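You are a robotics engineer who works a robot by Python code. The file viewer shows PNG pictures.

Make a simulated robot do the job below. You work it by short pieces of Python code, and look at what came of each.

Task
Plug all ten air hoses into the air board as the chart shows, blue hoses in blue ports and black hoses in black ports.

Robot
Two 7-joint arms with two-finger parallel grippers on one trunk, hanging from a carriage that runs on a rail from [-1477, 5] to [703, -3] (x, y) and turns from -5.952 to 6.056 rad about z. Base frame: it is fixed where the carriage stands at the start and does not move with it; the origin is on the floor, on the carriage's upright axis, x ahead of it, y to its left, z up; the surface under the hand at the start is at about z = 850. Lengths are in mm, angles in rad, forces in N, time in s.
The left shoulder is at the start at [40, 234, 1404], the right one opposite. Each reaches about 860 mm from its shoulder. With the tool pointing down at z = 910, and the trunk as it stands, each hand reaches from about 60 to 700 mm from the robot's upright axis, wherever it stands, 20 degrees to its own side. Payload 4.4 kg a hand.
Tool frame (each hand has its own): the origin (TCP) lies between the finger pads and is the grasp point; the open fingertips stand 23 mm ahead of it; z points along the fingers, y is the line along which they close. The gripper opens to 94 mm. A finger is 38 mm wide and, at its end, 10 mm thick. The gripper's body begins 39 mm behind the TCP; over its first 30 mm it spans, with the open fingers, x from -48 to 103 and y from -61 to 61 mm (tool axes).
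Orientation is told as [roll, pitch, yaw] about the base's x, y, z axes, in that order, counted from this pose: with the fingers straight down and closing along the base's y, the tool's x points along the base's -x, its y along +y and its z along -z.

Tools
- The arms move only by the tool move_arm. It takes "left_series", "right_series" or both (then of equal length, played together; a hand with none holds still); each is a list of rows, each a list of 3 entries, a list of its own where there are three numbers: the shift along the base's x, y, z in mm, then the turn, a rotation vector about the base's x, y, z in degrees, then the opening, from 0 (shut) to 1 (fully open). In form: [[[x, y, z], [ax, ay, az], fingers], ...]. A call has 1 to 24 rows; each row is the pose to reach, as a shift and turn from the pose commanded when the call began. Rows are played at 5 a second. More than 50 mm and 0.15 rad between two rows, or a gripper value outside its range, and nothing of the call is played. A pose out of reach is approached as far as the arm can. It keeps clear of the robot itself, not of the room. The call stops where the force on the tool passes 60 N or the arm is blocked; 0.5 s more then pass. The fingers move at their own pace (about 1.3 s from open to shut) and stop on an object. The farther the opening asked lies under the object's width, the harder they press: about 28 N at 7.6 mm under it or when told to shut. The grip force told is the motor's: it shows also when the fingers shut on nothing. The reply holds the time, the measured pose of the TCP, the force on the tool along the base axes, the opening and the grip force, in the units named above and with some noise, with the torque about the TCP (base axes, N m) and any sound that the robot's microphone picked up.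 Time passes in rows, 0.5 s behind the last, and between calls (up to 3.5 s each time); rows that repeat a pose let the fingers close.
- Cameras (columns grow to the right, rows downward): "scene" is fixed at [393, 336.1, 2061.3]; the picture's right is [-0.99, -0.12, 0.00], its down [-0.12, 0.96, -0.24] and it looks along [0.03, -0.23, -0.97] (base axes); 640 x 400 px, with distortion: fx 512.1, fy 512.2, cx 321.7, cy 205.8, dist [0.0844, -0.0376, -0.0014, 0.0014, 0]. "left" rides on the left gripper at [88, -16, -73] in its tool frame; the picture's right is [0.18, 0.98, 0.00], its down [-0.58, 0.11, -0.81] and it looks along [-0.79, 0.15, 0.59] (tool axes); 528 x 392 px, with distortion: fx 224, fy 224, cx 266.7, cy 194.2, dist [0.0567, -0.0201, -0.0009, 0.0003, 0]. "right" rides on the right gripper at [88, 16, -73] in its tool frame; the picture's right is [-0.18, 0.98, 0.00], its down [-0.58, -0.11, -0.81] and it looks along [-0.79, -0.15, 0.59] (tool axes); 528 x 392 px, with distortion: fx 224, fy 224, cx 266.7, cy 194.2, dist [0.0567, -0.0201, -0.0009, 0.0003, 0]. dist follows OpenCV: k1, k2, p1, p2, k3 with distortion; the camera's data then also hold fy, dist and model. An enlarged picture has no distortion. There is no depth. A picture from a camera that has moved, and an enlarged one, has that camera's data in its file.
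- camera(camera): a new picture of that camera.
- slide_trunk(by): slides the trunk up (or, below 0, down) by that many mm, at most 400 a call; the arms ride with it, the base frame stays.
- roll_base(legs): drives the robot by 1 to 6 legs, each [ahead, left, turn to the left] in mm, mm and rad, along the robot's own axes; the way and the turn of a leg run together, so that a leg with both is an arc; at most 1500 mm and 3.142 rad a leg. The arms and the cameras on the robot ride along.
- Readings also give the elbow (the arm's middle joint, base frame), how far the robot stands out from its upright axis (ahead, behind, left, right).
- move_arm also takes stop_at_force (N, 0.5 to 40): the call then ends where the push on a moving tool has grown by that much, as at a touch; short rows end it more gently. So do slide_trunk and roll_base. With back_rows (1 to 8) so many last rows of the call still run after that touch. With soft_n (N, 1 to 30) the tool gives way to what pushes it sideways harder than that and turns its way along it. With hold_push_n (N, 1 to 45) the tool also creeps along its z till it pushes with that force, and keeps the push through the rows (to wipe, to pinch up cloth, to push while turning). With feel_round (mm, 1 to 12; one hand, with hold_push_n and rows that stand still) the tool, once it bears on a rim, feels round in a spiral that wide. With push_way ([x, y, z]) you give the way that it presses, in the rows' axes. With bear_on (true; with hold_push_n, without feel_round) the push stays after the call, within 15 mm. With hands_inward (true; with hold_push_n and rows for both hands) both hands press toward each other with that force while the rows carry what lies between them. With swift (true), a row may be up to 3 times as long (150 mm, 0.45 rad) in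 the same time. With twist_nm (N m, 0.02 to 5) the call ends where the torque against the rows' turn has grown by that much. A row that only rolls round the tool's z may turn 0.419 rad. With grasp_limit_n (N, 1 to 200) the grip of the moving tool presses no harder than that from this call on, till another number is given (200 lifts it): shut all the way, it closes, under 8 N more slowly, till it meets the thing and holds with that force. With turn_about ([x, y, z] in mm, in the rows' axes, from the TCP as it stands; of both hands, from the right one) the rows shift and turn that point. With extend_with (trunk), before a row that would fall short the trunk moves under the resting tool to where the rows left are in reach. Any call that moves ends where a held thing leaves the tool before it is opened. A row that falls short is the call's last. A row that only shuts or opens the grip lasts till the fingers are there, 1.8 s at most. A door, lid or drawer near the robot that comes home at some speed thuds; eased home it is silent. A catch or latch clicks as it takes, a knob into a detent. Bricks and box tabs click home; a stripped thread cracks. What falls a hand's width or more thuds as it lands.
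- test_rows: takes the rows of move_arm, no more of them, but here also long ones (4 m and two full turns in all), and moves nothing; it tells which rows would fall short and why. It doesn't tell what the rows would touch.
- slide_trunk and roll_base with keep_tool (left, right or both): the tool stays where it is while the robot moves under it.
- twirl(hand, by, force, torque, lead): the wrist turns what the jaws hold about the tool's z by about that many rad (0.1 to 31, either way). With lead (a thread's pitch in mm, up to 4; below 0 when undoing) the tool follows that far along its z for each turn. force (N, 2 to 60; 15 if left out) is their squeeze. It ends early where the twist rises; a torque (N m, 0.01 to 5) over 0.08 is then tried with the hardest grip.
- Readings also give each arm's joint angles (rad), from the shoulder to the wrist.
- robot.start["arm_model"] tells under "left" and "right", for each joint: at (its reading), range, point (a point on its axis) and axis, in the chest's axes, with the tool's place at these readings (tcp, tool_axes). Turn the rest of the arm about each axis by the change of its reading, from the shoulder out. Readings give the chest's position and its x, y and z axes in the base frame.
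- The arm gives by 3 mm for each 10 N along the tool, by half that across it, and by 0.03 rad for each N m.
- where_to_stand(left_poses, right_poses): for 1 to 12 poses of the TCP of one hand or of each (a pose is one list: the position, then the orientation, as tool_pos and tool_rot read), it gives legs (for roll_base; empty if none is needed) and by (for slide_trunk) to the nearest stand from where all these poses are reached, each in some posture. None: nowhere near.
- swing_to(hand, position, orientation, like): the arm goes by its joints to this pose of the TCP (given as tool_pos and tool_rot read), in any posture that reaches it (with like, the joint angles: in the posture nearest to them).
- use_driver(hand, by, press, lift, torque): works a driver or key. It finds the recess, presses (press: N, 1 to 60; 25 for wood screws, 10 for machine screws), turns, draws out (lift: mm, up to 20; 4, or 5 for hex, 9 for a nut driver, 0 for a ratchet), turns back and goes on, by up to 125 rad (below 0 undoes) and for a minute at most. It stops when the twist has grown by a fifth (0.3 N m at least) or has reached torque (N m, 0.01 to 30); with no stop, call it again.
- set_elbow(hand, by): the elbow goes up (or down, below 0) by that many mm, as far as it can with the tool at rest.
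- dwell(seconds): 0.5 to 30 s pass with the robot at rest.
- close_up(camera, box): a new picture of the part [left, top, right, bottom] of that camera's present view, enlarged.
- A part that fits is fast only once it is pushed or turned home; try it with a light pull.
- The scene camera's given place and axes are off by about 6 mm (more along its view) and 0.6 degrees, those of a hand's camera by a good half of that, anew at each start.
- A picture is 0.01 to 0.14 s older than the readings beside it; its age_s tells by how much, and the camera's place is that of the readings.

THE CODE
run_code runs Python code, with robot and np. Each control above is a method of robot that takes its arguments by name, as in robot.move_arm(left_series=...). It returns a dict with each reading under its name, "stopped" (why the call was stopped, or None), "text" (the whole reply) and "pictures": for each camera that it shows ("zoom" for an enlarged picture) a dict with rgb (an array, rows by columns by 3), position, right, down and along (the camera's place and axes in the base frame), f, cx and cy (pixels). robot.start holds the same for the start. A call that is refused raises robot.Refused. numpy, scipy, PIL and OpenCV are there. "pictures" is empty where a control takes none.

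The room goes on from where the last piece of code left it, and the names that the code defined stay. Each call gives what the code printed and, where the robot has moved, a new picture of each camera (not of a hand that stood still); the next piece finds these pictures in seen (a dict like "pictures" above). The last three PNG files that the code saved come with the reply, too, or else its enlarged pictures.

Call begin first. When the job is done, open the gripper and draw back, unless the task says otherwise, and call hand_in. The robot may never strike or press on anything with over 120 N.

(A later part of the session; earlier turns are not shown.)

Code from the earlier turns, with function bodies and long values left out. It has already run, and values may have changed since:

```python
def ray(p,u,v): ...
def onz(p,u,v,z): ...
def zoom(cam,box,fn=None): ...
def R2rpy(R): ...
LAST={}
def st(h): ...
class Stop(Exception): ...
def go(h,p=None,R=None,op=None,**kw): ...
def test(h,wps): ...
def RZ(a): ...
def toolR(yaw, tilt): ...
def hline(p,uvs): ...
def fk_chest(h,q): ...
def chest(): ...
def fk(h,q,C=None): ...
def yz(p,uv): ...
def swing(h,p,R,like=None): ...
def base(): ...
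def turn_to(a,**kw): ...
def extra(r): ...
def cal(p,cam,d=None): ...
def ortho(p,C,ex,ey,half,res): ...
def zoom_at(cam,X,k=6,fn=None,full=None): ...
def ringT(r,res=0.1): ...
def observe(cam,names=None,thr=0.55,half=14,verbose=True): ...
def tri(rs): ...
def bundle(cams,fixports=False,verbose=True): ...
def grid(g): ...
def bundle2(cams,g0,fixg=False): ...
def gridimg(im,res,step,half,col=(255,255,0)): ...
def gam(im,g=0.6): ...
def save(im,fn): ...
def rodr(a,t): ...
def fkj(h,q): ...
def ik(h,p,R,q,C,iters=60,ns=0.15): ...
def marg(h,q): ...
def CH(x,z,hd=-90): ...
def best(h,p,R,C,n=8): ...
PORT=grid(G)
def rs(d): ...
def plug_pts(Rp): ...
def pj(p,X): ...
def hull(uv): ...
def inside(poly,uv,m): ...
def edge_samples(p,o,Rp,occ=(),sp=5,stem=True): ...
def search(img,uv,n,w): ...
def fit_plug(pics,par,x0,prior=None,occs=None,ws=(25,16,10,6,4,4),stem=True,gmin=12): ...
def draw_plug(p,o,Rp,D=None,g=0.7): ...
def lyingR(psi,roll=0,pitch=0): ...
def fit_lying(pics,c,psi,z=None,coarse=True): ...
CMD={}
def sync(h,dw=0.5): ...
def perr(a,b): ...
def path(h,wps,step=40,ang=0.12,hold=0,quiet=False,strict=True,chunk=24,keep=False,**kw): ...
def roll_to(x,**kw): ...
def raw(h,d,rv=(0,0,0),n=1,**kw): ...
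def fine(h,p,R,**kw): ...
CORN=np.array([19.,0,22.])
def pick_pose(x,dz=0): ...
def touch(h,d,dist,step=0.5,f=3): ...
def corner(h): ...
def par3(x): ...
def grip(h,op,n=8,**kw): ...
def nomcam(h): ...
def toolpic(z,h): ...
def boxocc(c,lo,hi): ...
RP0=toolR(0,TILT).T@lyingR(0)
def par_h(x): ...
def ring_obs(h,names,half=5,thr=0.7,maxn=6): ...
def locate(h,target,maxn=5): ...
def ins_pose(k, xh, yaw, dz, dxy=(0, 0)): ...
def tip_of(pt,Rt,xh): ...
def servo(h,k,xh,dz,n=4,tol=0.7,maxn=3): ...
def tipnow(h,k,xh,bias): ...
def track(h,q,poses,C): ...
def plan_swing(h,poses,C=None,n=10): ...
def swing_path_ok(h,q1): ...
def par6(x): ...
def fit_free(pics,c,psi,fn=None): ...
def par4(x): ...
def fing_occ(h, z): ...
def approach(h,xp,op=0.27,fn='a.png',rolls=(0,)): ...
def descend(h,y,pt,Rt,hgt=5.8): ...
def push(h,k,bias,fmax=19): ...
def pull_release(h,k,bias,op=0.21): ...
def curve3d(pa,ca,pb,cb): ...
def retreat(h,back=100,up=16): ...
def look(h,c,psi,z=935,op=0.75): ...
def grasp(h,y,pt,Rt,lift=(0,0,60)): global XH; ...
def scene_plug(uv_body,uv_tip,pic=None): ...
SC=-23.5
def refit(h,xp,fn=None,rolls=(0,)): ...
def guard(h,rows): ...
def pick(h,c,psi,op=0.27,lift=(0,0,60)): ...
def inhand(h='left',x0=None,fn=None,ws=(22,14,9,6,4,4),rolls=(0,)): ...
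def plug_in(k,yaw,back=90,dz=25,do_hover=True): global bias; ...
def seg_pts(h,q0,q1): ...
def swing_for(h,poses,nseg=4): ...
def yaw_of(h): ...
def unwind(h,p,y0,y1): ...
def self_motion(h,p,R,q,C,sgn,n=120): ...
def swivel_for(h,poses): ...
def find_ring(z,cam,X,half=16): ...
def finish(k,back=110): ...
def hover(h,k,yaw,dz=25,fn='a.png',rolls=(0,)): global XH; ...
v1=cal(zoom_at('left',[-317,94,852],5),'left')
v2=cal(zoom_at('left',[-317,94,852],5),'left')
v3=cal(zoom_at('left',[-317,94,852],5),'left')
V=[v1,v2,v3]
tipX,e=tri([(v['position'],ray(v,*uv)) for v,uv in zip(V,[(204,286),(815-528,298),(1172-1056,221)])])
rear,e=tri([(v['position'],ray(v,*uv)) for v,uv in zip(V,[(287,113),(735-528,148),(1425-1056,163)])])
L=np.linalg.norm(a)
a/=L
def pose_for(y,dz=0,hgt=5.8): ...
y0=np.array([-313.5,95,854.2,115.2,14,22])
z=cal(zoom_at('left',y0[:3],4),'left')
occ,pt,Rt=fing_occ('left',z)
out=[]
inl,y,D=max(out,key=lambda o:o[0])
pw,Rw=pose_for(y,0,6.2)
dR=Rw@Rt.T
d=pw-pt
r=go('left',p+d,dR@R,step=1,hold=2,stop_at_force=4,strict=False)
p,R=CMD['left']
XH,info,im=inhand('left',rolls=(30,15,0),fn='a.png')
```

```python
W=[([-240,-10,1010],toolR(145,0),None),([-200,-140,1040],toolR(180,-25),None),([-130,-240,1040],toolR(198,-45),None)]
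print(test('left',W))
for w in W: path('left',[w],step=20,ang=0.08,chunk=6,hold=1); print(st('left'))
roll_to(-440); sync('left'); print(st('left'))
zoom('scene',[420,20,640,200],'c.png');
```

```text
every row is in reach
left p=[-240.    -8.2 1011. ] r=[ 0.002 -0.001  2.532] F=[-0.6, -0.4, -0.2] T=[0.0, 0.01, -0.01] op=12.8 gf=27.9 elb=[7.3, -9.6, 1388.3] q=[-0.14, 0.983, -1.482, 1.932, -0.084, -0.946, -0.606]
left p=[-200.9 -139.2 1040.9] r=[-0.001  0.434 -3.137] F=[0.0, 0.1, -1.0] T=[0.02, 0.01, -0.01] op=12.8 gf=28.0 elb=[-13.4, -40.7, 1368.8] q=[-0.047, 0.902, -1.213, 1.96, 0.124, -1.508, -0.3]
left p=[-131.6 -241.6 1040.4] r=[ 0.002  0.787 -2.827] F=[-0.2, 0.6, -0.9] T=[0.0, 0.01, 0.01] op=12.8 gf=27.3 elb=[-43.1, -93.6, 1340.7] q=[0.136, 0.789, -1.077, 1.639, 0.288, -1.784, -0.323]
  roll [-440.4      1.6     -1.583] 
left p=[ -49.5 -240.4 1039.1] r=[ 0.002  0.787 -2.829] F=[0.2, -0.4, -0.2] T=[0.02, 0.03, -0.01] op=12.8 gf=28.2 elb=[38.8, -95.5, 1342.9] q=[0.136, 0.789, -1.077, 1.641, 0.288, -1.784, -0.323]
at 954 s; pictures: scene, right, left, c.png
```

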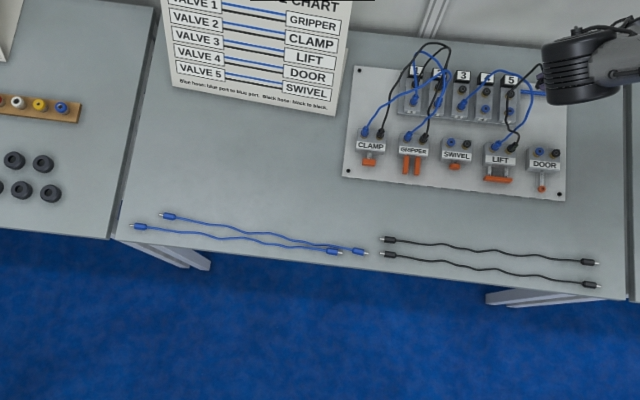

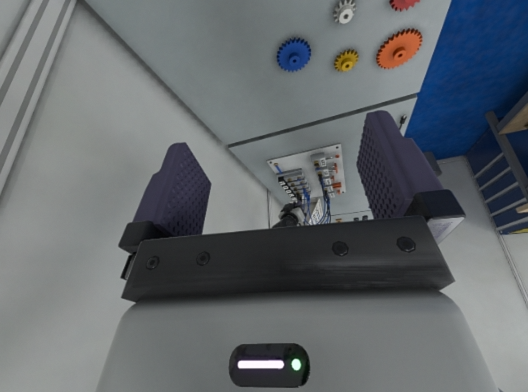

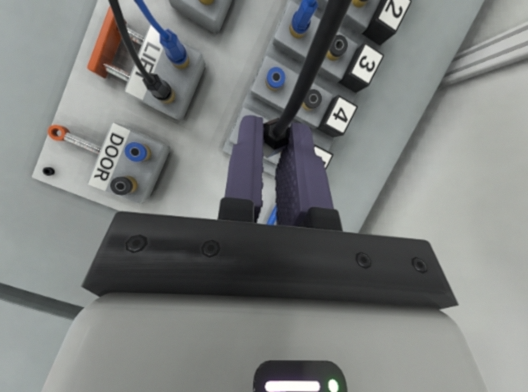

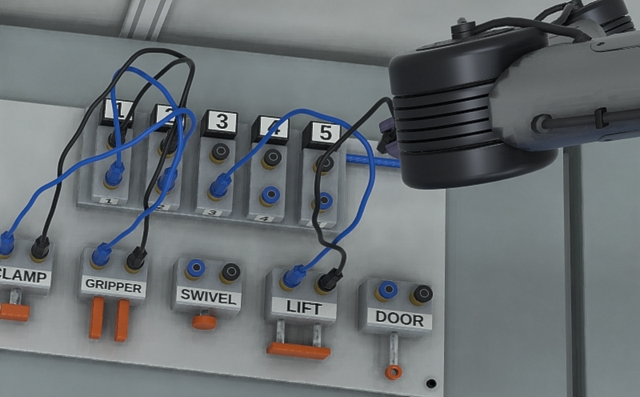

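```python
def hover(h,k,yaw,dz=25,fn='a.png',rolls=(0,)):
    global XH
    p,R=ins_pose(k,XH,yaw,dz); go(h,p,R,step=15,ang=0.08,hold=2,chunk=8)
    x,info,im=inhand(h,x0=XH,fn=fn,rolls=rolls)
    if info['inl']>0.85 and info['n']>24: XH=x
    else: print('  !! in-hand fit weak, kept the old one'); XH[4]=0.4
    p,R=ins_pose(k,XH,yaw,dz); fine(h,p,R); return info
p,R=ins_pose('3k',XH,200,55)
go('left',[0,-285,1010],toolR(200,-55),step=15,ang=0.08,chunk=6,hold=1); go('left',p+[-12,-4,0],R,step=12,hold=1,stop_at_force=4,chunk=8); print(st('left'))
hover('left','3k',195); off,bias=servo('left','3k',XH,4); print(st('left'))
zoom('scene',[420,20,640,200],'c.png');
```

```text
left p=[  69.9 -281.9  988. ] r=[-0.007  0.944 -2.801] F=[-0.2, -0.2, -0.4] T=[0.01, -0.02, 0.03] op=12.8 gf=28.6 elb=[17.0, -128.2, 1333.6] q=[0.248, 0.724, -1.082, 1.117, 0.264, -1.55, -0.497]
  inhand [ 0.24  7.52  7.35  0.93  0.23 29.57] {'n': 28, 'tot': 29, 'inl': 0.7586206896551724}
  !! in-hand fit weak, kept the old one
  locate ['4b', 'Sb'] d [-0.1  0.1  0.3] [ 0.    0.   -0.02] res 0.0
  tip off [-0.28  1.83 24.22] lean [-0.1 -0. ]
  locate ['4b', 'Sk'] d [ 1.  -0.2 -0.4] [ 0.01 -0.03  0.1 ] res 0.01
  tip off [-0.61  0.48  5.46] lean [ 0.  -0.1]
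  locate ['4b', 'Sk'] d [0.2 0.3 0.3] [ 0.03 -0.01  0.05] res 0.01
  tip off [-0.33 -0.5   3.33] lean [-0.2 -0. ]
left p=[  81.1 -277.3  939.3] r=[-0.011  0.944 -2.89 ] F=[0.4, 0.4, -0.2] T=[-0.01, -0.01, -0.02] op=12.8 gf=28.1 elb=[-20.5, -141.0, 1310.7] q=[0.264, 0.604, -1.129, 0.831, 0.183, -1.337, -0.527]
at 964 s; pictures: scene, left, a.png, c.png
```

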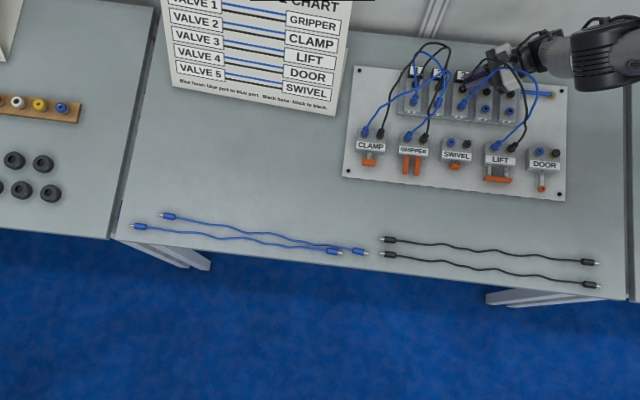

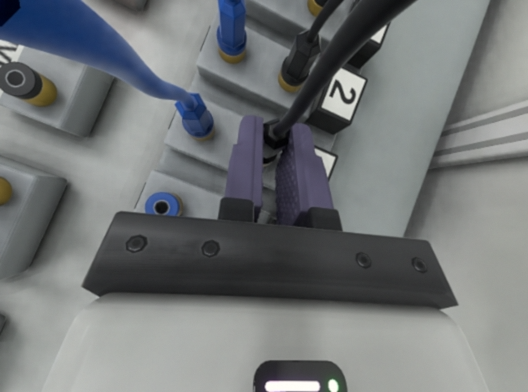

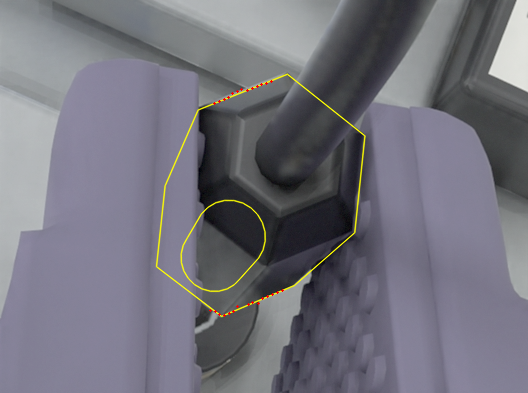

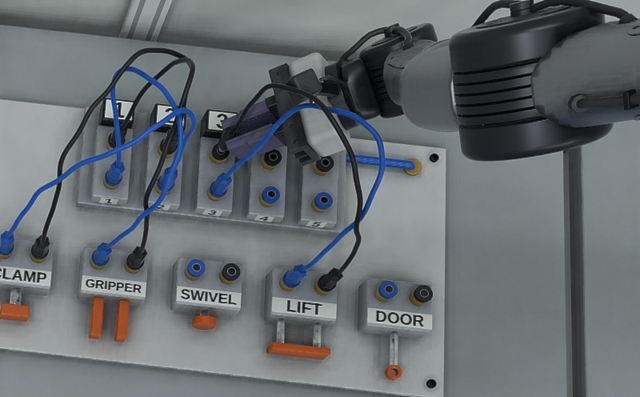

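```python
p,R=ins_pose('3k',XH,183,7); go('left',p,R,step=5,ang=0.05,hold=2)
off,bias=servo('left','3k',XH,4)
if not push('left','3k',bias): raise Stop('no snap')
pull_release('left','3k',bias,op=0.19)
p,R=CMD['left']; b=-R[:,2]*[1,1,0]; b/=np.linalg.norm(b)
go('left',p+b*6+[0,0,16],R,step=4,stop_at_force=8); go('left',p+b*40+[0,0,18],R,step=10,stop_at_force=4)
go('left',p+b*40+[-120,-12,20],R,step=10,hold=2,stop_at_force=4); print(st('left'))
zoom('scene',[420,20,640,200],'c.png');
```

```text
locate ['Sk'] d [-0.4 -0.7 -0.6] [-0.03  0.01  0.01] res 0.0
  tip off [-1.14  2.18  6.48] lean [-0.1 -0.1]
  locate ['Sk'] d [-0.1 -0.2 -0.2] [-0.01  0.    0.  ] res 0.0
  tip off [-0.2  -0.23  4.63] lean [0.1 0. ]
  push -1.1:0 -1.7:2 -3.9:4 -5.6:4 -6.7:9 -6.7:7 -8.4:13 -9.4:10 <heard: snap> -9.9:10 -11.1:11 -11.2:19 -13.0:28 | end [  0.2  -0.  -13. ] [-5.6  3.1 27.5]
  pull [  0.2  -0.  -13. ] -> [ -0.2  -0.3 -11.8] [3.9, -2.0, -6.6]
left p=[ -78.6 -285.4  942.4] r=[-0.012  0.947 -3.1  ] F=[0.7, -0.1, 0.3] T=[0.02, 0.0, 0.01] op=17.5 gf=0.1 elb=[-67.3, -136.6, 1286.0] q=[0.253, 0.466, -1.236, 1.063, 0.03, -1.6, -0.469]
at 993 s; pictures: scene, left, c.png
```

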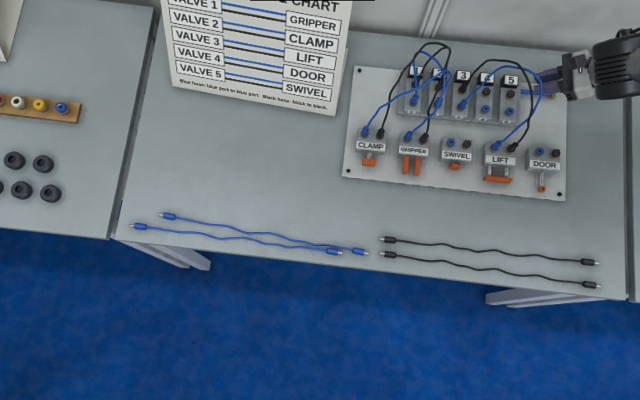

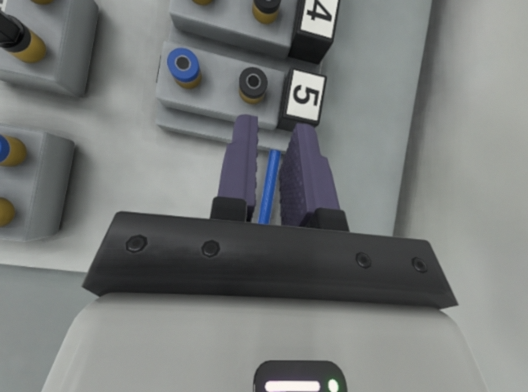

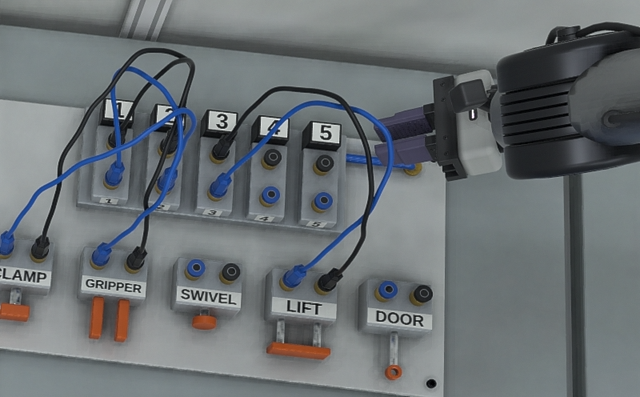

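```python
path('left',[([-150,-240,1000],toolR(185,-50),None),([-200,-90,1060],toolR(180,-20),0.75),([-130,50,1020],toolR(178,0),0.75)],step=25,chunk=8,hold=1); print(st('left'))
roll_to(-40); sync('left')
pick('left',[313.6,151.8],174)
z0=LAST['chest position'][2]
m,q,ey=track('left',np.array(LAST['left_joint angles']),[([300,40,970],toolR(180,20))],chest()); print(m,q)
m,q,ey=track('left',q,[([-170,40,970],toolR(180,20)),([-150,-40,1010],toolR(180,-15)),([-130,-130,990],toolR(180,-55)),([-108,-130,925],toolR(180,-55))],CH(-520,z0)); print(m,q,ey)
```

```text
left p=[-133.1   53.2 1021.7] r=[-0.004 -0.005  3.108] F=[0.6, 0.2, 0.3] T=[0.02, 0.0, 0.01] op=70.4 gf=0.0 elb=[95.0, 33.9, 1415.2] q=[-0.391, 1.028, -1.337, 1.927, -0.239, -0.876, 0.005]
  roll [-43.7    -1.2    -1.582] 
  look [314.1 152.1 173.8] {'n': 87, 'tot': 92, 'inl': 0.6956521739130435}
  refit [313.3 152.1 856.6 173.4  -0.2] {'n': 73, 'tot': 73, 'inl': 0.863013698630137}
  shift [ -1.   -2.1 -17.9] [ 0.1  0.  -0.4]
   [324.1 148.4 850.6] [-0.1, 0.7, 0.0]
  grip 14.5 28.0
  inhand [ 0.15  6.66  7.62  0.97 -0.25  0.74] {'n': 41, 'tot': 41, 'inl': 1.0}
left p=[334.8 146.6 939.8] r=[-0.002 -0.614  3.028] F=[0.4, -0.5, -0.1] T=[0.01, -0.02, 0.02] op=14.5 gf=27.9 elb=[429.4, 149.3, 1398.1] q=[-0.806, 0.719, -0.536, 1.141, -0.974, 0.557, 0.197]
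0.34592 [-0.122  1.049 -1.634  1.606 -0.724 -0.274  0.683]
0.2510535342194218 [ 0.141  0.632 -1.557  1.209  0.076 -1.542 -0.131] -90.54645912354948
at 1014 s; pictures: scene, right, left, a.png
```

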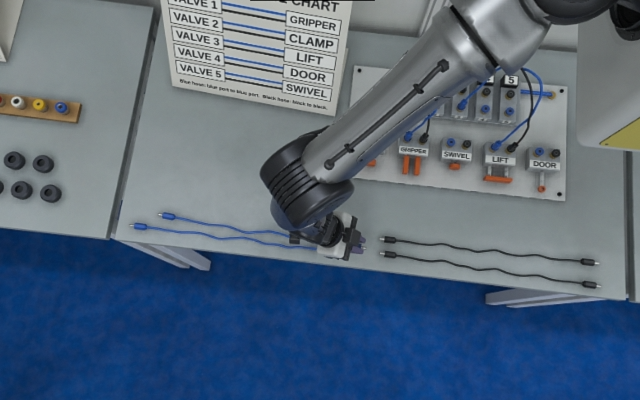

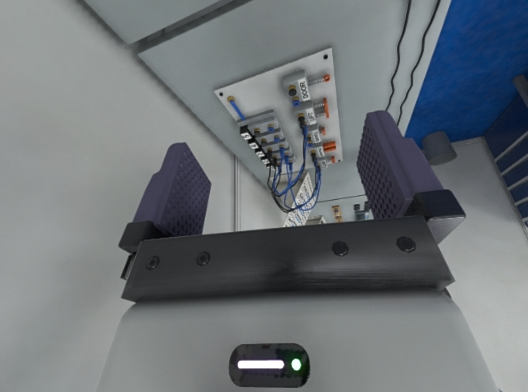

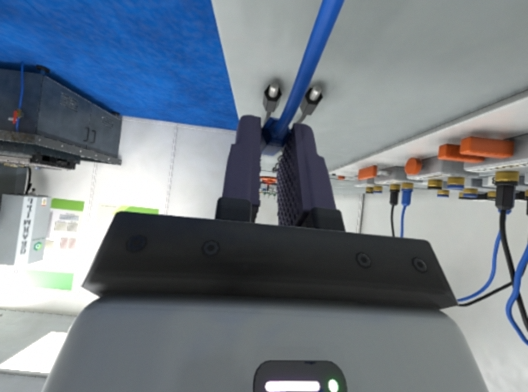

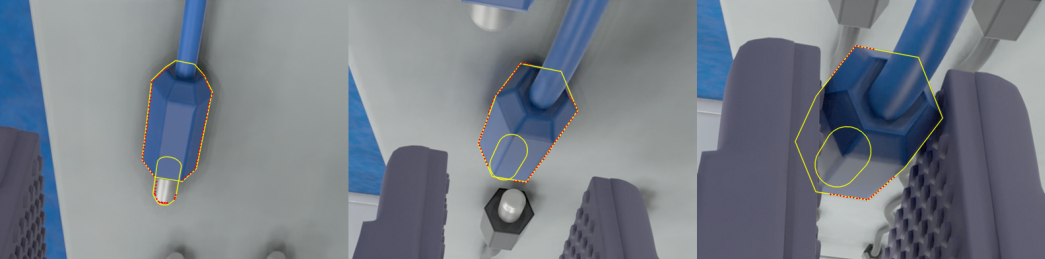

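```python
go('left',[320,45,970],toolR(185,20),step=15,hold=1)
roll_to(-300); roll_to(-545); sync('left'); print(st('left'))
W=[([-160,-30,1010],toolR(182,-10),None),([-135,-110,1000],toolR(180,-45),None),(ins_pose('Db',XH,178,50)[0]+[-10,0,0],toolR(178,-55),None)]
print(test('left',W))
for w in W: path('left',[w],step=20,ang=0.08,chunk=8,hold=1)
print(st('left'))
hover('left','Db',178); off,bias=servo('left','Db',XH,4)
zoom('scene',[340,80,640,290],'c.png');
```

```text
roll [-298.2      0.5     -1.579] 
  roll [-540.      -0.9     -1.573] 
left p=[-179.9   51.2  968.6] r=[ 0.    -0.354 -3.049] F=[0.4, -0.6, -0.9] T=[0.0, 0.02, 0.01] op=14.5 gf=27.7 elb=[4.6, 18.5, 1420.2] q=[-0.321, 1.061, -1.381, 1.567, -0.853, -0.192, 0.794]
every row is in reach
left p=[-116.5 -131.5  985.1] r=[0.    0.965 3.104] F=[-0.1, -0.2, 0.0] T=[0.01, -0.01, -0.01] op=14.5 gf=28.3 elb=[-64.2, -119.4, 1344.8] q=[0.305, 0.791, -1.803, 1.51, 0.187, -1.658, -0.023]
  inhand [-0.16  6.69  6.96  0.53 -2.19 -0.31] {'n': 44, 'tot': 44, 'inl': 0.9772727272727273}
  locate ['5b', '5k', '4k'] d [-0.  -0.9 -0. ] [ 0.01 -0.01  0.  ] res 0.02
  tip off [ 0.46 -0.74 24.18] lean [ 0.3 -0.1]
  locate ['5b', '5k'] d [ 1.5 -0.7  0.5] [ 0.   -0.04  0.01] res 0.01
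  tip off [-1.52  0.07  4.3 ] lean [ 0.4 -0.1]
  locate ['5b', '5k'] d [ 0.9 -0.3  0.1] [ 0.03 -0.02 -0.01] res 0.01
  tip off [0.45 0.09 3.87] lean [ 0.3 -0.1]
at 1032 s; pictures: scene, right, left, a.png, c.png
```

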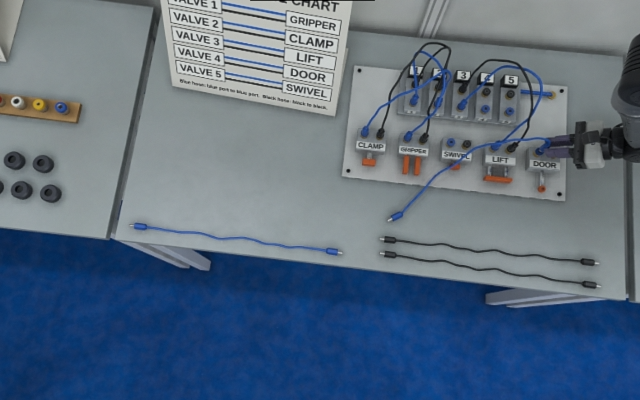

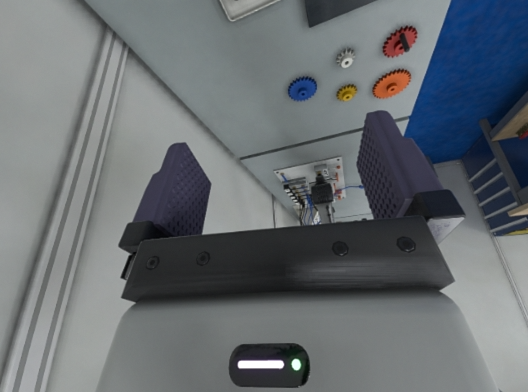

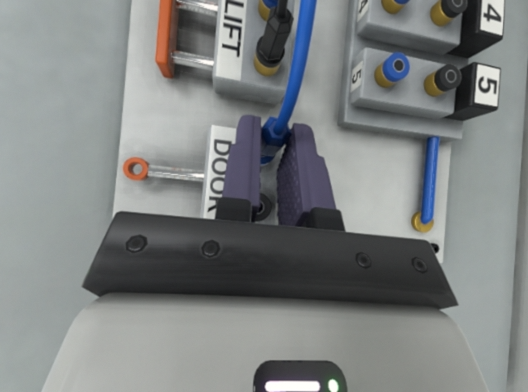

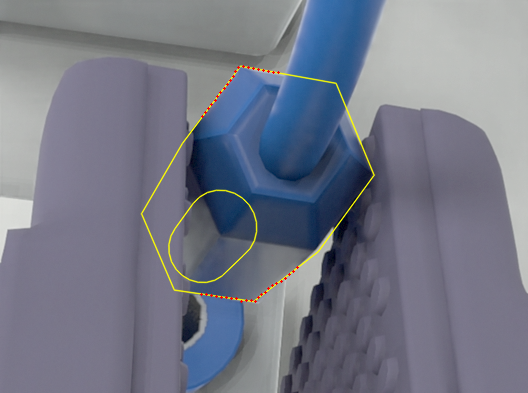

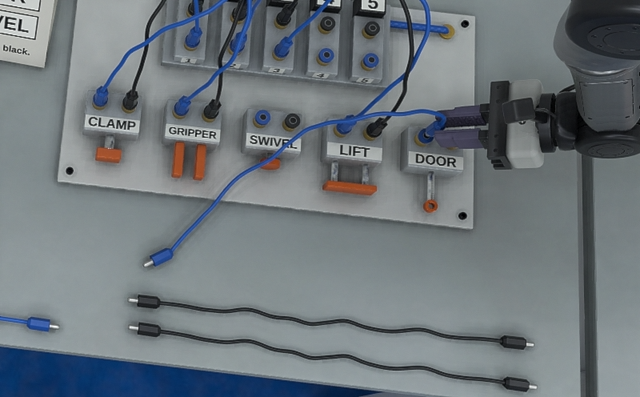

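```python
finish('Db',back=80); print(st('left'))
path('left',[([-210,-80,1010],toolR(180,-40),None),([-170,30,1030],toolR(190,0),0.75)],step=25,chunk=8,hold=1)
roll_to(-250); sync('left')
c,psi=scene_plug((397,216),(388,221)); print(c,psi)
unwind('left',[210,50,1010],190,350)
W=[([c[0]-8,c[1],990],toolR(psi,0)),([c[0]-8,c[1],935],toolR(psi,0)),([c[0]-5,c[1],880],toolR(psi,35)),([200,30,1020],toolR(20,15))]
swivel_for('left',W)
go('left',*W[0],step=25,chunk=8); print(st('left'))
xp,info,im0=look('left',c,psi); save(im0,'a.png')
```

```text
push -1.8:1 -3.6:3 -4.2:3 -6.2:5 -7.1:9 -7.5:10 -8.3:13 -10.5:10 <heard: snap> -10.8:10 -12.3:15 -12.4:23 | end [ -2.1   0.8 -12.4] [-1.6  1.5 22.9]
  pull [ -2.1   0.8 -12.4] -> [ -2.3   0.9 -12.2] [1.5, -0.2, -5.1]
left p=[-189.6 -121.5  938.9] r=[ 0.069  0.955 -3.113] F=[0.2, 0.6, -0.5] T=[-0.02, -0.03, 0.02] op=19.6 gf=0.1 elb=[-132.4, -110.7, 1297.3] q=[0.241, 0.574, -1.77, 1.314, 0.169, -1.676, 0.028]
  roll [-250.3      1.9     -1.578] 
[228.963  54.989] 35.77009626924884
left p=[ 208.2   50.5 1009. ] r=[ 0.001  0.004 -0.172] F=[0.0, -0.1, 0.2] T=[0.03, 0.01, -0.02] op=70.2 gf=0.1 elb=[314.7, 73.2, 1483.4] q=[-0.81, 1.127, -0.747, 1.693, -0.079, -0.419, 2.728]
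  swivel 0.13 -> 0.2 30
   left p=[ 208.9   52.  1010. ] r=[ 0.002  0.001 -0.174] F=[-0.1, -0.3, -0.1] T=[0.0, -0.03, 0.01] op=70.2 gf=0.1 elb=[23.7, 232.6, 1368.9] q=[-0.895, 0.056, 0.607, 1.693, 0.597, -1.004, 0.677]
left p=[221.   52.9 989.3] r=[0.    0.009 0.631] F=[-0.1, -0.5, 0.3] T=[0.0, -0.01, 0.05] op=70.2 gf=0.0 elb=[-20.4, 187.1, 1325.6] q=[-0.71, -0.077, 0.855, 1.587, 0.545, -1.098, 1.19]
  look [230.2  56.   33. ] {'n': 86, 'tot': 90, 'inl': 0.7555555555555555}
at 1075 s; pictures: scene, right, left, a.png
```

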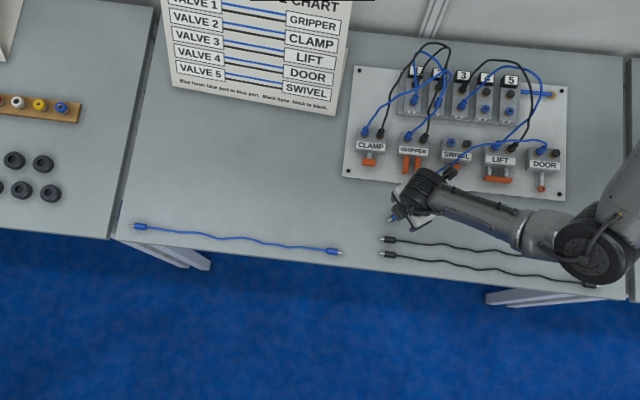

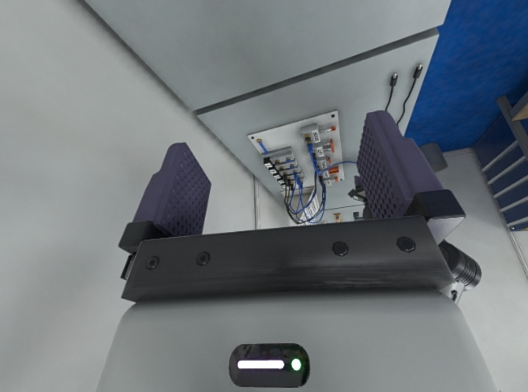

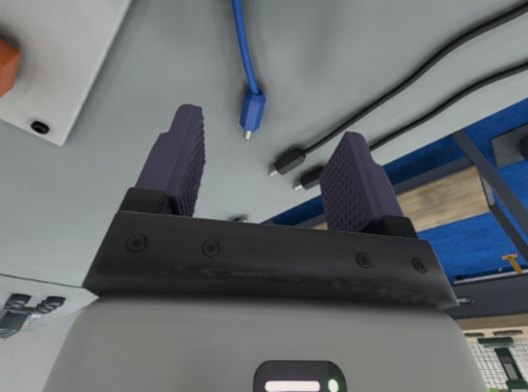

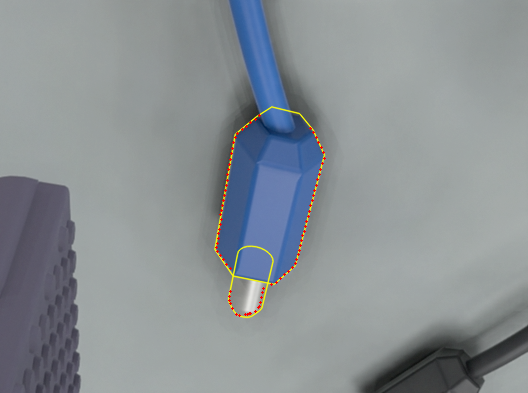

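```python
y,info,pt,Rt,im1=approach('left',xp,fn='a.png'); assert info['inl']>0.6
im2=grasp('left',y,pt,Rt); save(np.hstack([im1,im2]),'a.png'); print(st('left'))
go('left',[195,15,1050],toolR(22,10),step=20,ang=0.08,chunk=8,hold=1); print(st('left'))
roll_to(-310); sync('left')
go('left',[140,-20,1130],toolR(15,0),step=20,ang=0.08,chunk=8,hold=1); print(st('left'))
roll_to(-440); sync('left')
W=[([20,-100,1185],toolR(-10,-5),None),([0,-180,1190],toolR(-50,-10),None),([-25,-240,1175],toolR(-100,-20),None)]
print(test('left',W)); print(st('left'))
```

```text
refit [230.7  55.2 856.8  33.6   0.3] {'n': 68, 'tot': 76, 'inl': 0.8026315789473685}
  shift [  1.    1.3 -17.1] [ 0.1 -0.   0.4]
   [219.9  50.6 851.6] [0.1, 0.0, -0.2]
  grip 14.7 28.2
  inhand [ 0.26  6.54  7.22 -0.55 -0.33 -0.23] {'n': 30, 'tot': 43, 'inl': 0.627906976744186}
left p=[214.4  45.  939.1] r=[-0.002 -0.608  0.587] F=[1.1, -0.9, -0.2] T=[0.03, -0.04, 0.01] op=14.7 gf=27.5 elb=[-71.5, 124.4, 1288.0] q=[-0.518, -0.206, 0.806, 1.424, -0.483, -0.853, 1.691]
left p=[ 192.6   12.9 1049.7] r=[-0.003 -0.17   0.386] F=[0.3, -0.2, 0.7] T=[0.0, -0.02, 0.01] op=14.7 gf=28.3 elb=[-31.3, 217.9, 1351.7] q=[-0.829, -0.103, 0.667, 1.923, 0.271, -1.159, 1.314]
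  roll [-313.4      4.1     -1.576] 
left p=[ 141.   -18.  1129.1] r=[ 0.001 -0.001  0.261] F=[-0.2, 0.3, 0.9] T=[0.0, -0.01, 0.01] op=14.7 gf=27.3 elb=[-49.5, 237.3, 1368.9] q=[-0.895, 0.019, 0.721, 2.129, 0.559, -1.414, 1.25]
  roll [-438.7      0.8     -1.575] 
every row is in reach
left p=[  12.6  -16.1 1128.9] r=[0.002 0.    0.265] F=[-0.2, -0.2, -1.3] T=[0.03, -0.02, 0.01] op=14.7 gf=27.7 elb=[-176.5, 238.8, 1366.3] q=[-0.894, 0.019, 0.721, 2.128, 0.559, -1.414, 1.25]
at 1094 s; pictures: scene, right, left, a.png
```

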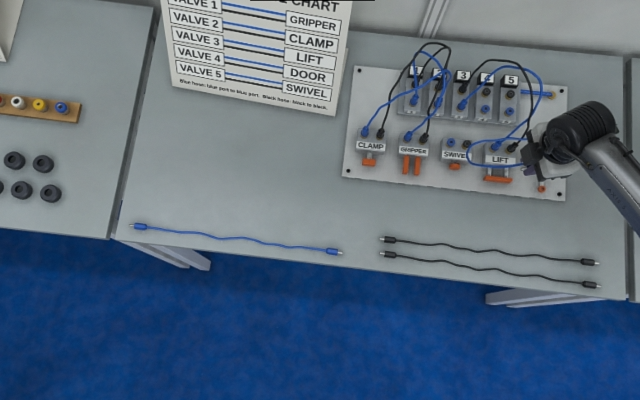

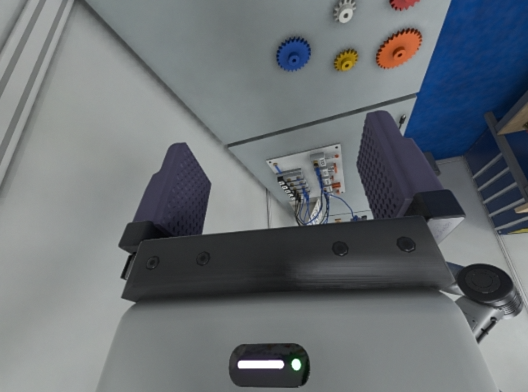

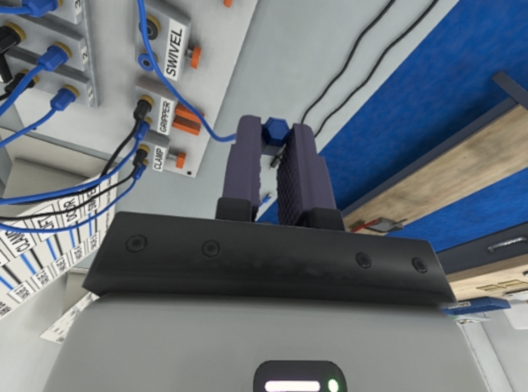

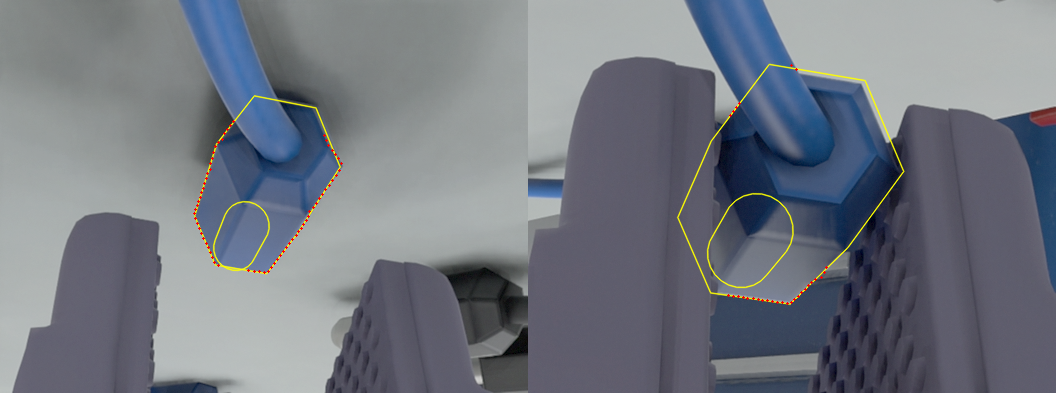

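```python
save(gam(zoom('left',[215,95,335,185])['rgb'],0.6),'a.png'); zoom('scene',[450,100,590,200],'b.png'); zoom_at('right',[10,-50,1050],4,'c.png'); print(st('left'))
```

```text
left p=[  12.6  -16.1 1128.9] r=[0.002 0.    0.265] F=[-0.2, -0.2, -1.3] T=[0.03, -0.02, 0.01] op=14.7 gf=27.7 elb=[-176.5, 238.8, 1366.3] q=[-0.894, 0.019, 0.721, 2.128, 0.559, -1.414, 1.25]
at 1094 s; pictures: a.png, b.png, c.png
```

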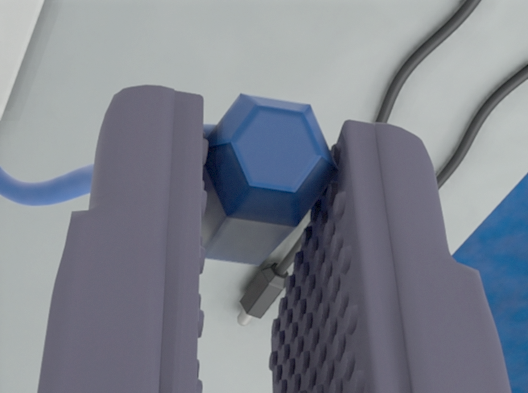

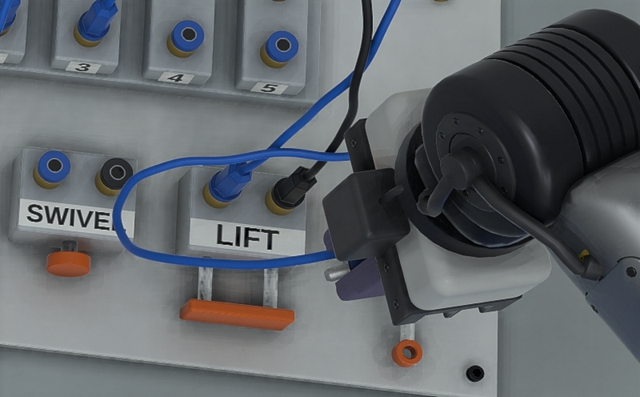

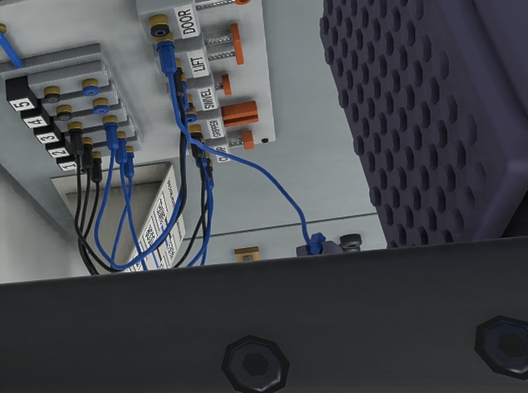

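```python
roll_to(-313); sync('left'); save(gam(zoom('left',[215,65,375,185])['rgb'],0.6),'a.png')
go('left',[195,10,1075],toolR(22,10),step=12,ang=0.08,chunk=8,hold=2,stop_at_force=4); print(st('left'))
save(gam(zoom('left',[215,65,375,185])['rgb'],0.6),'b.png'); zoom_at('right',[100,-50,1000],4,'c.png');
```

```text
roll [-311.8      1.3     -1.574] 
left p=[ 195.8   10.7 1075. ] r=[ 0.    -0.171  0.383] F=[0.6, -0.2, -0.6] T=[0.02, 0.01, 0.0] op=14.7 gf=27.6 elb=[-49.7, 216.8, 1347.9] q=[-0.815, 0.03, 0.761, 1.888, 0.398, -1.239, 1.274]
at 1101 s; pictures: scene, right, left, a.png, b.png, c.png
```

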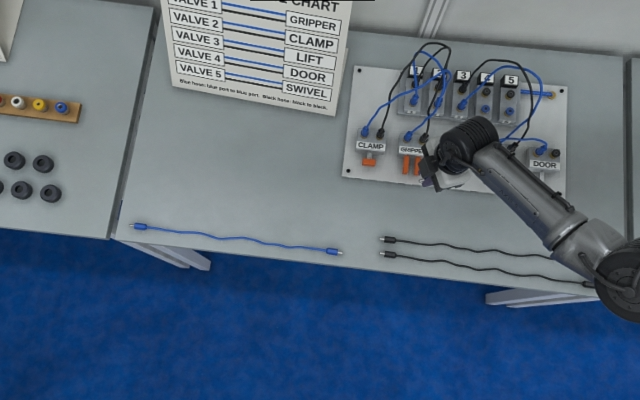

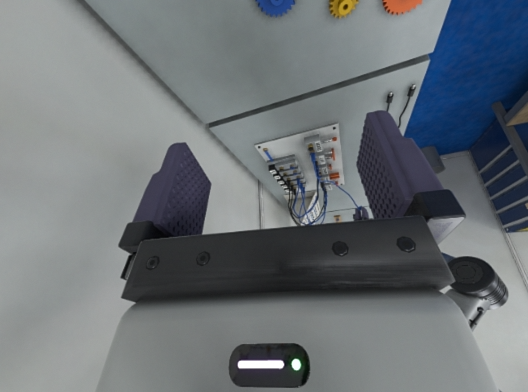

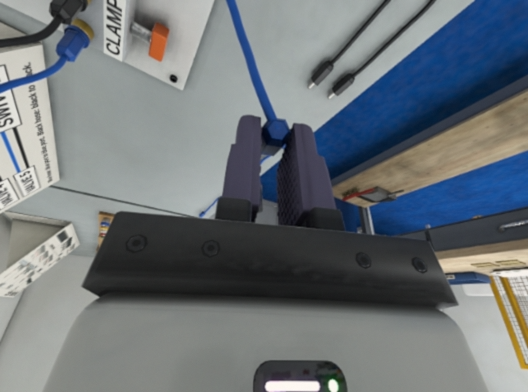

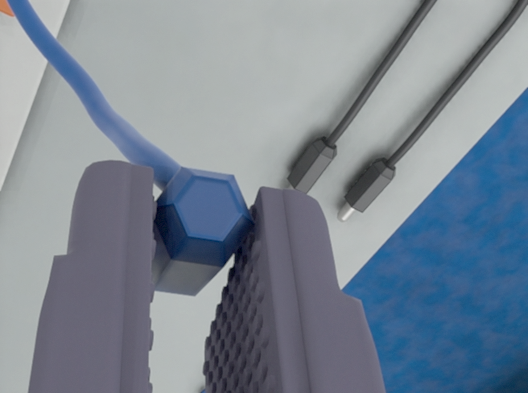

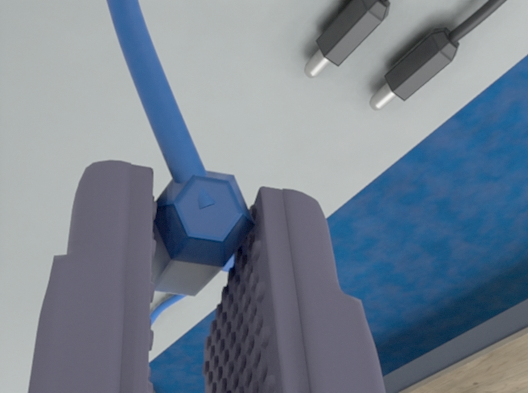

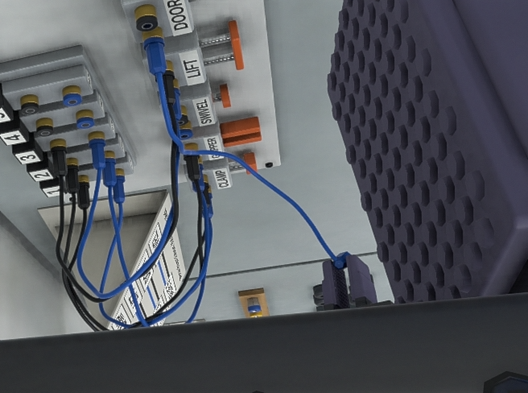

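```python
go('left',[235,50,990],toolR(33,30),step=12,ang=0.08,chunk=8,hold=2,stop_at_force=4); save(gam(zoom('left',[215,65,375,185])['rgb'],0.6),'a.png'); print(st('left'))
go('left',[245,62,905],toolR(35,35),step=10,ang=0.08,chunk=8,hold=2,stop_at_force=4); print(st('left'))
save(gam(zoom('left',[215,65,375,185])['rgb'],0.6),'b.png'); zoom_at('right',[100,-30,930],4,'c.png');
```

```text
left p=[235.7  50.2 989.2] r=[ 0.003 -0.525  0.578] F=[0.8, 0.6, 0.4] T=[0.01, 0.04, -0.04] op=14.7 gf=28.0 elb=[-63.8, 156.8, 1301.7] q=[-0.613, -0.021, 0.808, 1.515, -0.126, -0.99, 1.515]
left p=[245.1  60.6 904.7] r=[-0.001 -0.612  0.613] F=[-0.5, -0.3, -0.9] T=[0.01, 0.01, -0.01] op=14.7 gf=27.6 elb=[-36.5, 97.0, 1274.3] q=[-0.433, 0.051, 0.834, 1.051, -0.389, -0.73, 1.714]
at 1111 s; pictures: scene, left, a.png, b.png, c.png
```

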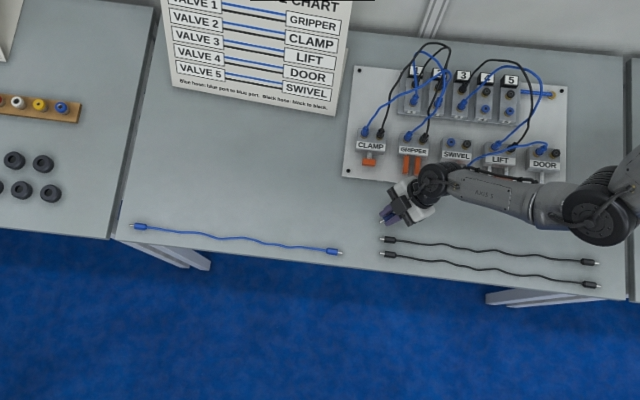

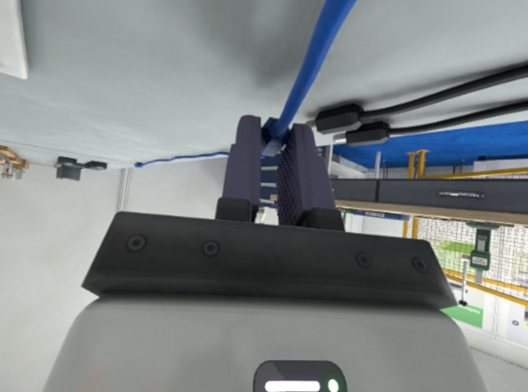

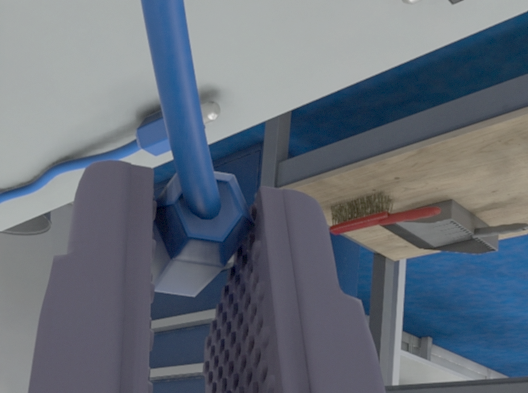

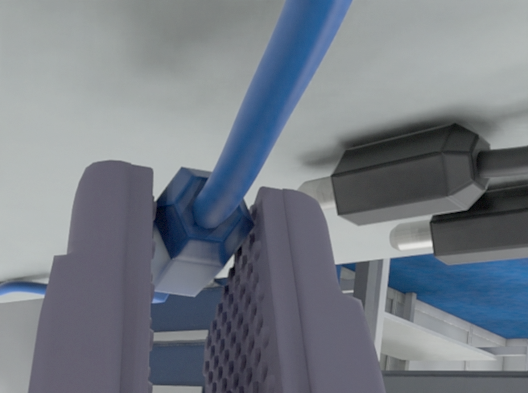

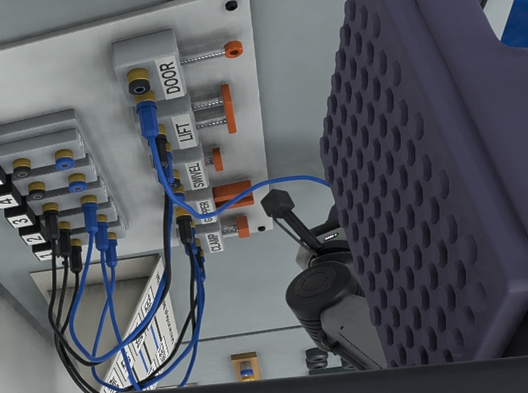

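```python
def rear_pose(X,yaw,tilt):
    o,Rp=par_h(XH); R=toolR(yaw,tilt); return np.array(X)-R@(o-28*Rp[:,2]),R
def sph(k,rad,az,el):
    return PORT[k]+[0,0,29]+rad*np.array([np.cos(np.radians(el))*np.cos(np.radians(az)),np.cos(np.radians(el))*np.sin(np.radians(az)),np.sin(np.radians(el))])
XH,info,im=inhand('left')
for rad,az,el,tilt in[(385,30,5,35),(392,29,18,35),(395,27,30,30)]:
    p,R=rear_pose(sph('Db',rad,az,el),az,tilt); go('left',p,R,step=12,ang=0.08,chunk=8,hold=1,stop_at_force=3); print(st('left'))
save(gam(zoom('left',[215,65,375,185])['rgb'],0.6),'b.png'); zoom_at('right',[100,-30,1000],3,'c.png');
```

```text
inhand [ 0.06  6.94  6.76  0.66  0.03 -0.38] {'n': 41, 'tot': 41, 'inl': 0.975609756097561}
left p=[253.4  66.7 984.4] r=[-0.001 -0.611  0.524] F=[-0.6, 0.2, -0.8] T=[-0.02, -0.01, 0.03] op=14.7 gf=28.5 elb=[-56.3, 161.4, 1305.2] q=[-0.618, 0.002, 0.808, 1.445, -0.218, -0.899, 1.546]
left p=[ 247.8   56.3 1073.6] r=[ 0.001 -0.611  0.508] F=[0.6, 0.1, -0.1] T=[0.01, -0.03, -0.02] op=14.7 gf=28.3 elb=[-71.4, 198.8, 1326.8] q=[-0.738, -0.04, 0.826, 1.801, -0.12, -1.126, 1.464]
left p=[ 228.6   31.3 1150.4] r=[ 0.002 -0.526  0.469] F=[0.4, 0.0, -1.2] T=[0.02, 0.02, -0.03] op=14.7 gf=28.5 elb=[-68.9, 220.0, 1350.4] q=[-0.826, -0.037, 0.841, 2.086, 0.044, -1.349, 1.396]
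at 1123 s; pictures: scene, left, b.png, c.png
```

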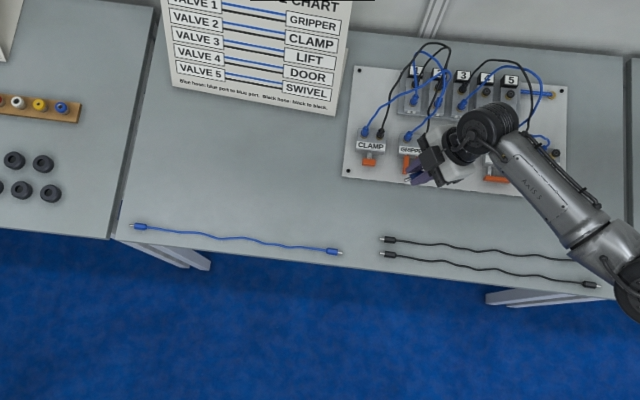

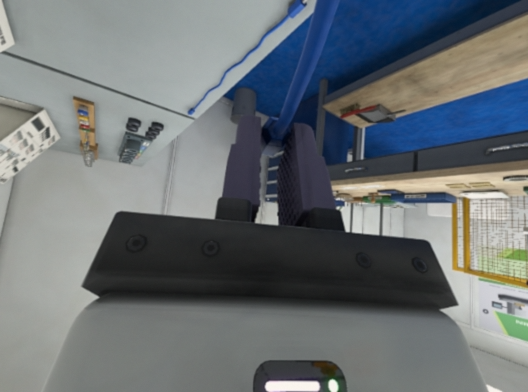

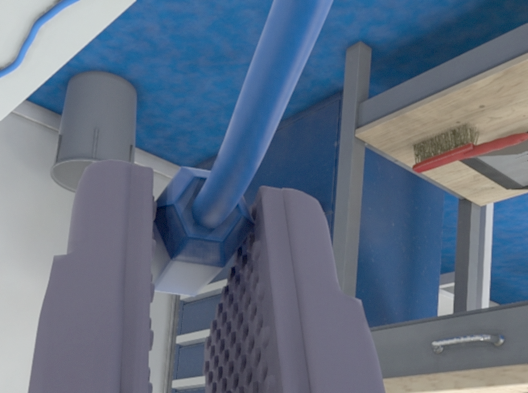

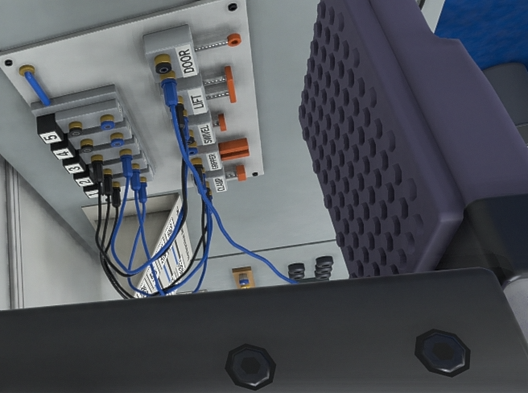

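```python
roll_to(-380,keep_tool='left'); sync('left')
p,R=rear_pose(sph('Db',375,22,43),22,20); print(p,test('left',[(p,R,0)])); go('left',p,R,step=12,ang=0.08,chunk=8,hold=1,stop_at_force=3); print(st('left'))
roll_to(-470); sync('left'); print(st('left'))
save(gam(zoom('left',[215,65,375,185])['rgb'],0.6),'b.png'); zoom('scene',[420,40,640,220],'c.png');
```

```text
roll [-385.3     -3.1     -1.581] 
[ 182.339  -21.685 1205.484] every row is in reach
left p=[ 183.   -23.  1208.1] r=[-0.001 -0.35   0.388] F=[0.2, -0.5, 0.2] T=[0.01, 0.03, 0.01] op=14.7 gf=27.7 elb=[-75.1, 208.3, 1347.3] q=[-0.794, 0.134, 0.937, 2.164, 0.349, -1.587, 1.314]
  roll [-470.8     -0.2     -1.575] 
left p=[  96.8  -21.6 1206.7] r=[ 0.001 -0.349  0.389] F=[-0.3, 0.5, -0.1] T=[0.0, -0.04, -0.03] op=14.7 gf=28.1 elb=[-163.0, 209.6, 1352.5] q=[-0.794, 0.133, 0.937, 2.166, 0.349, -1.585, 1.312]
at 1133 s; pictures: scene, right, left, b.png, c.png
```

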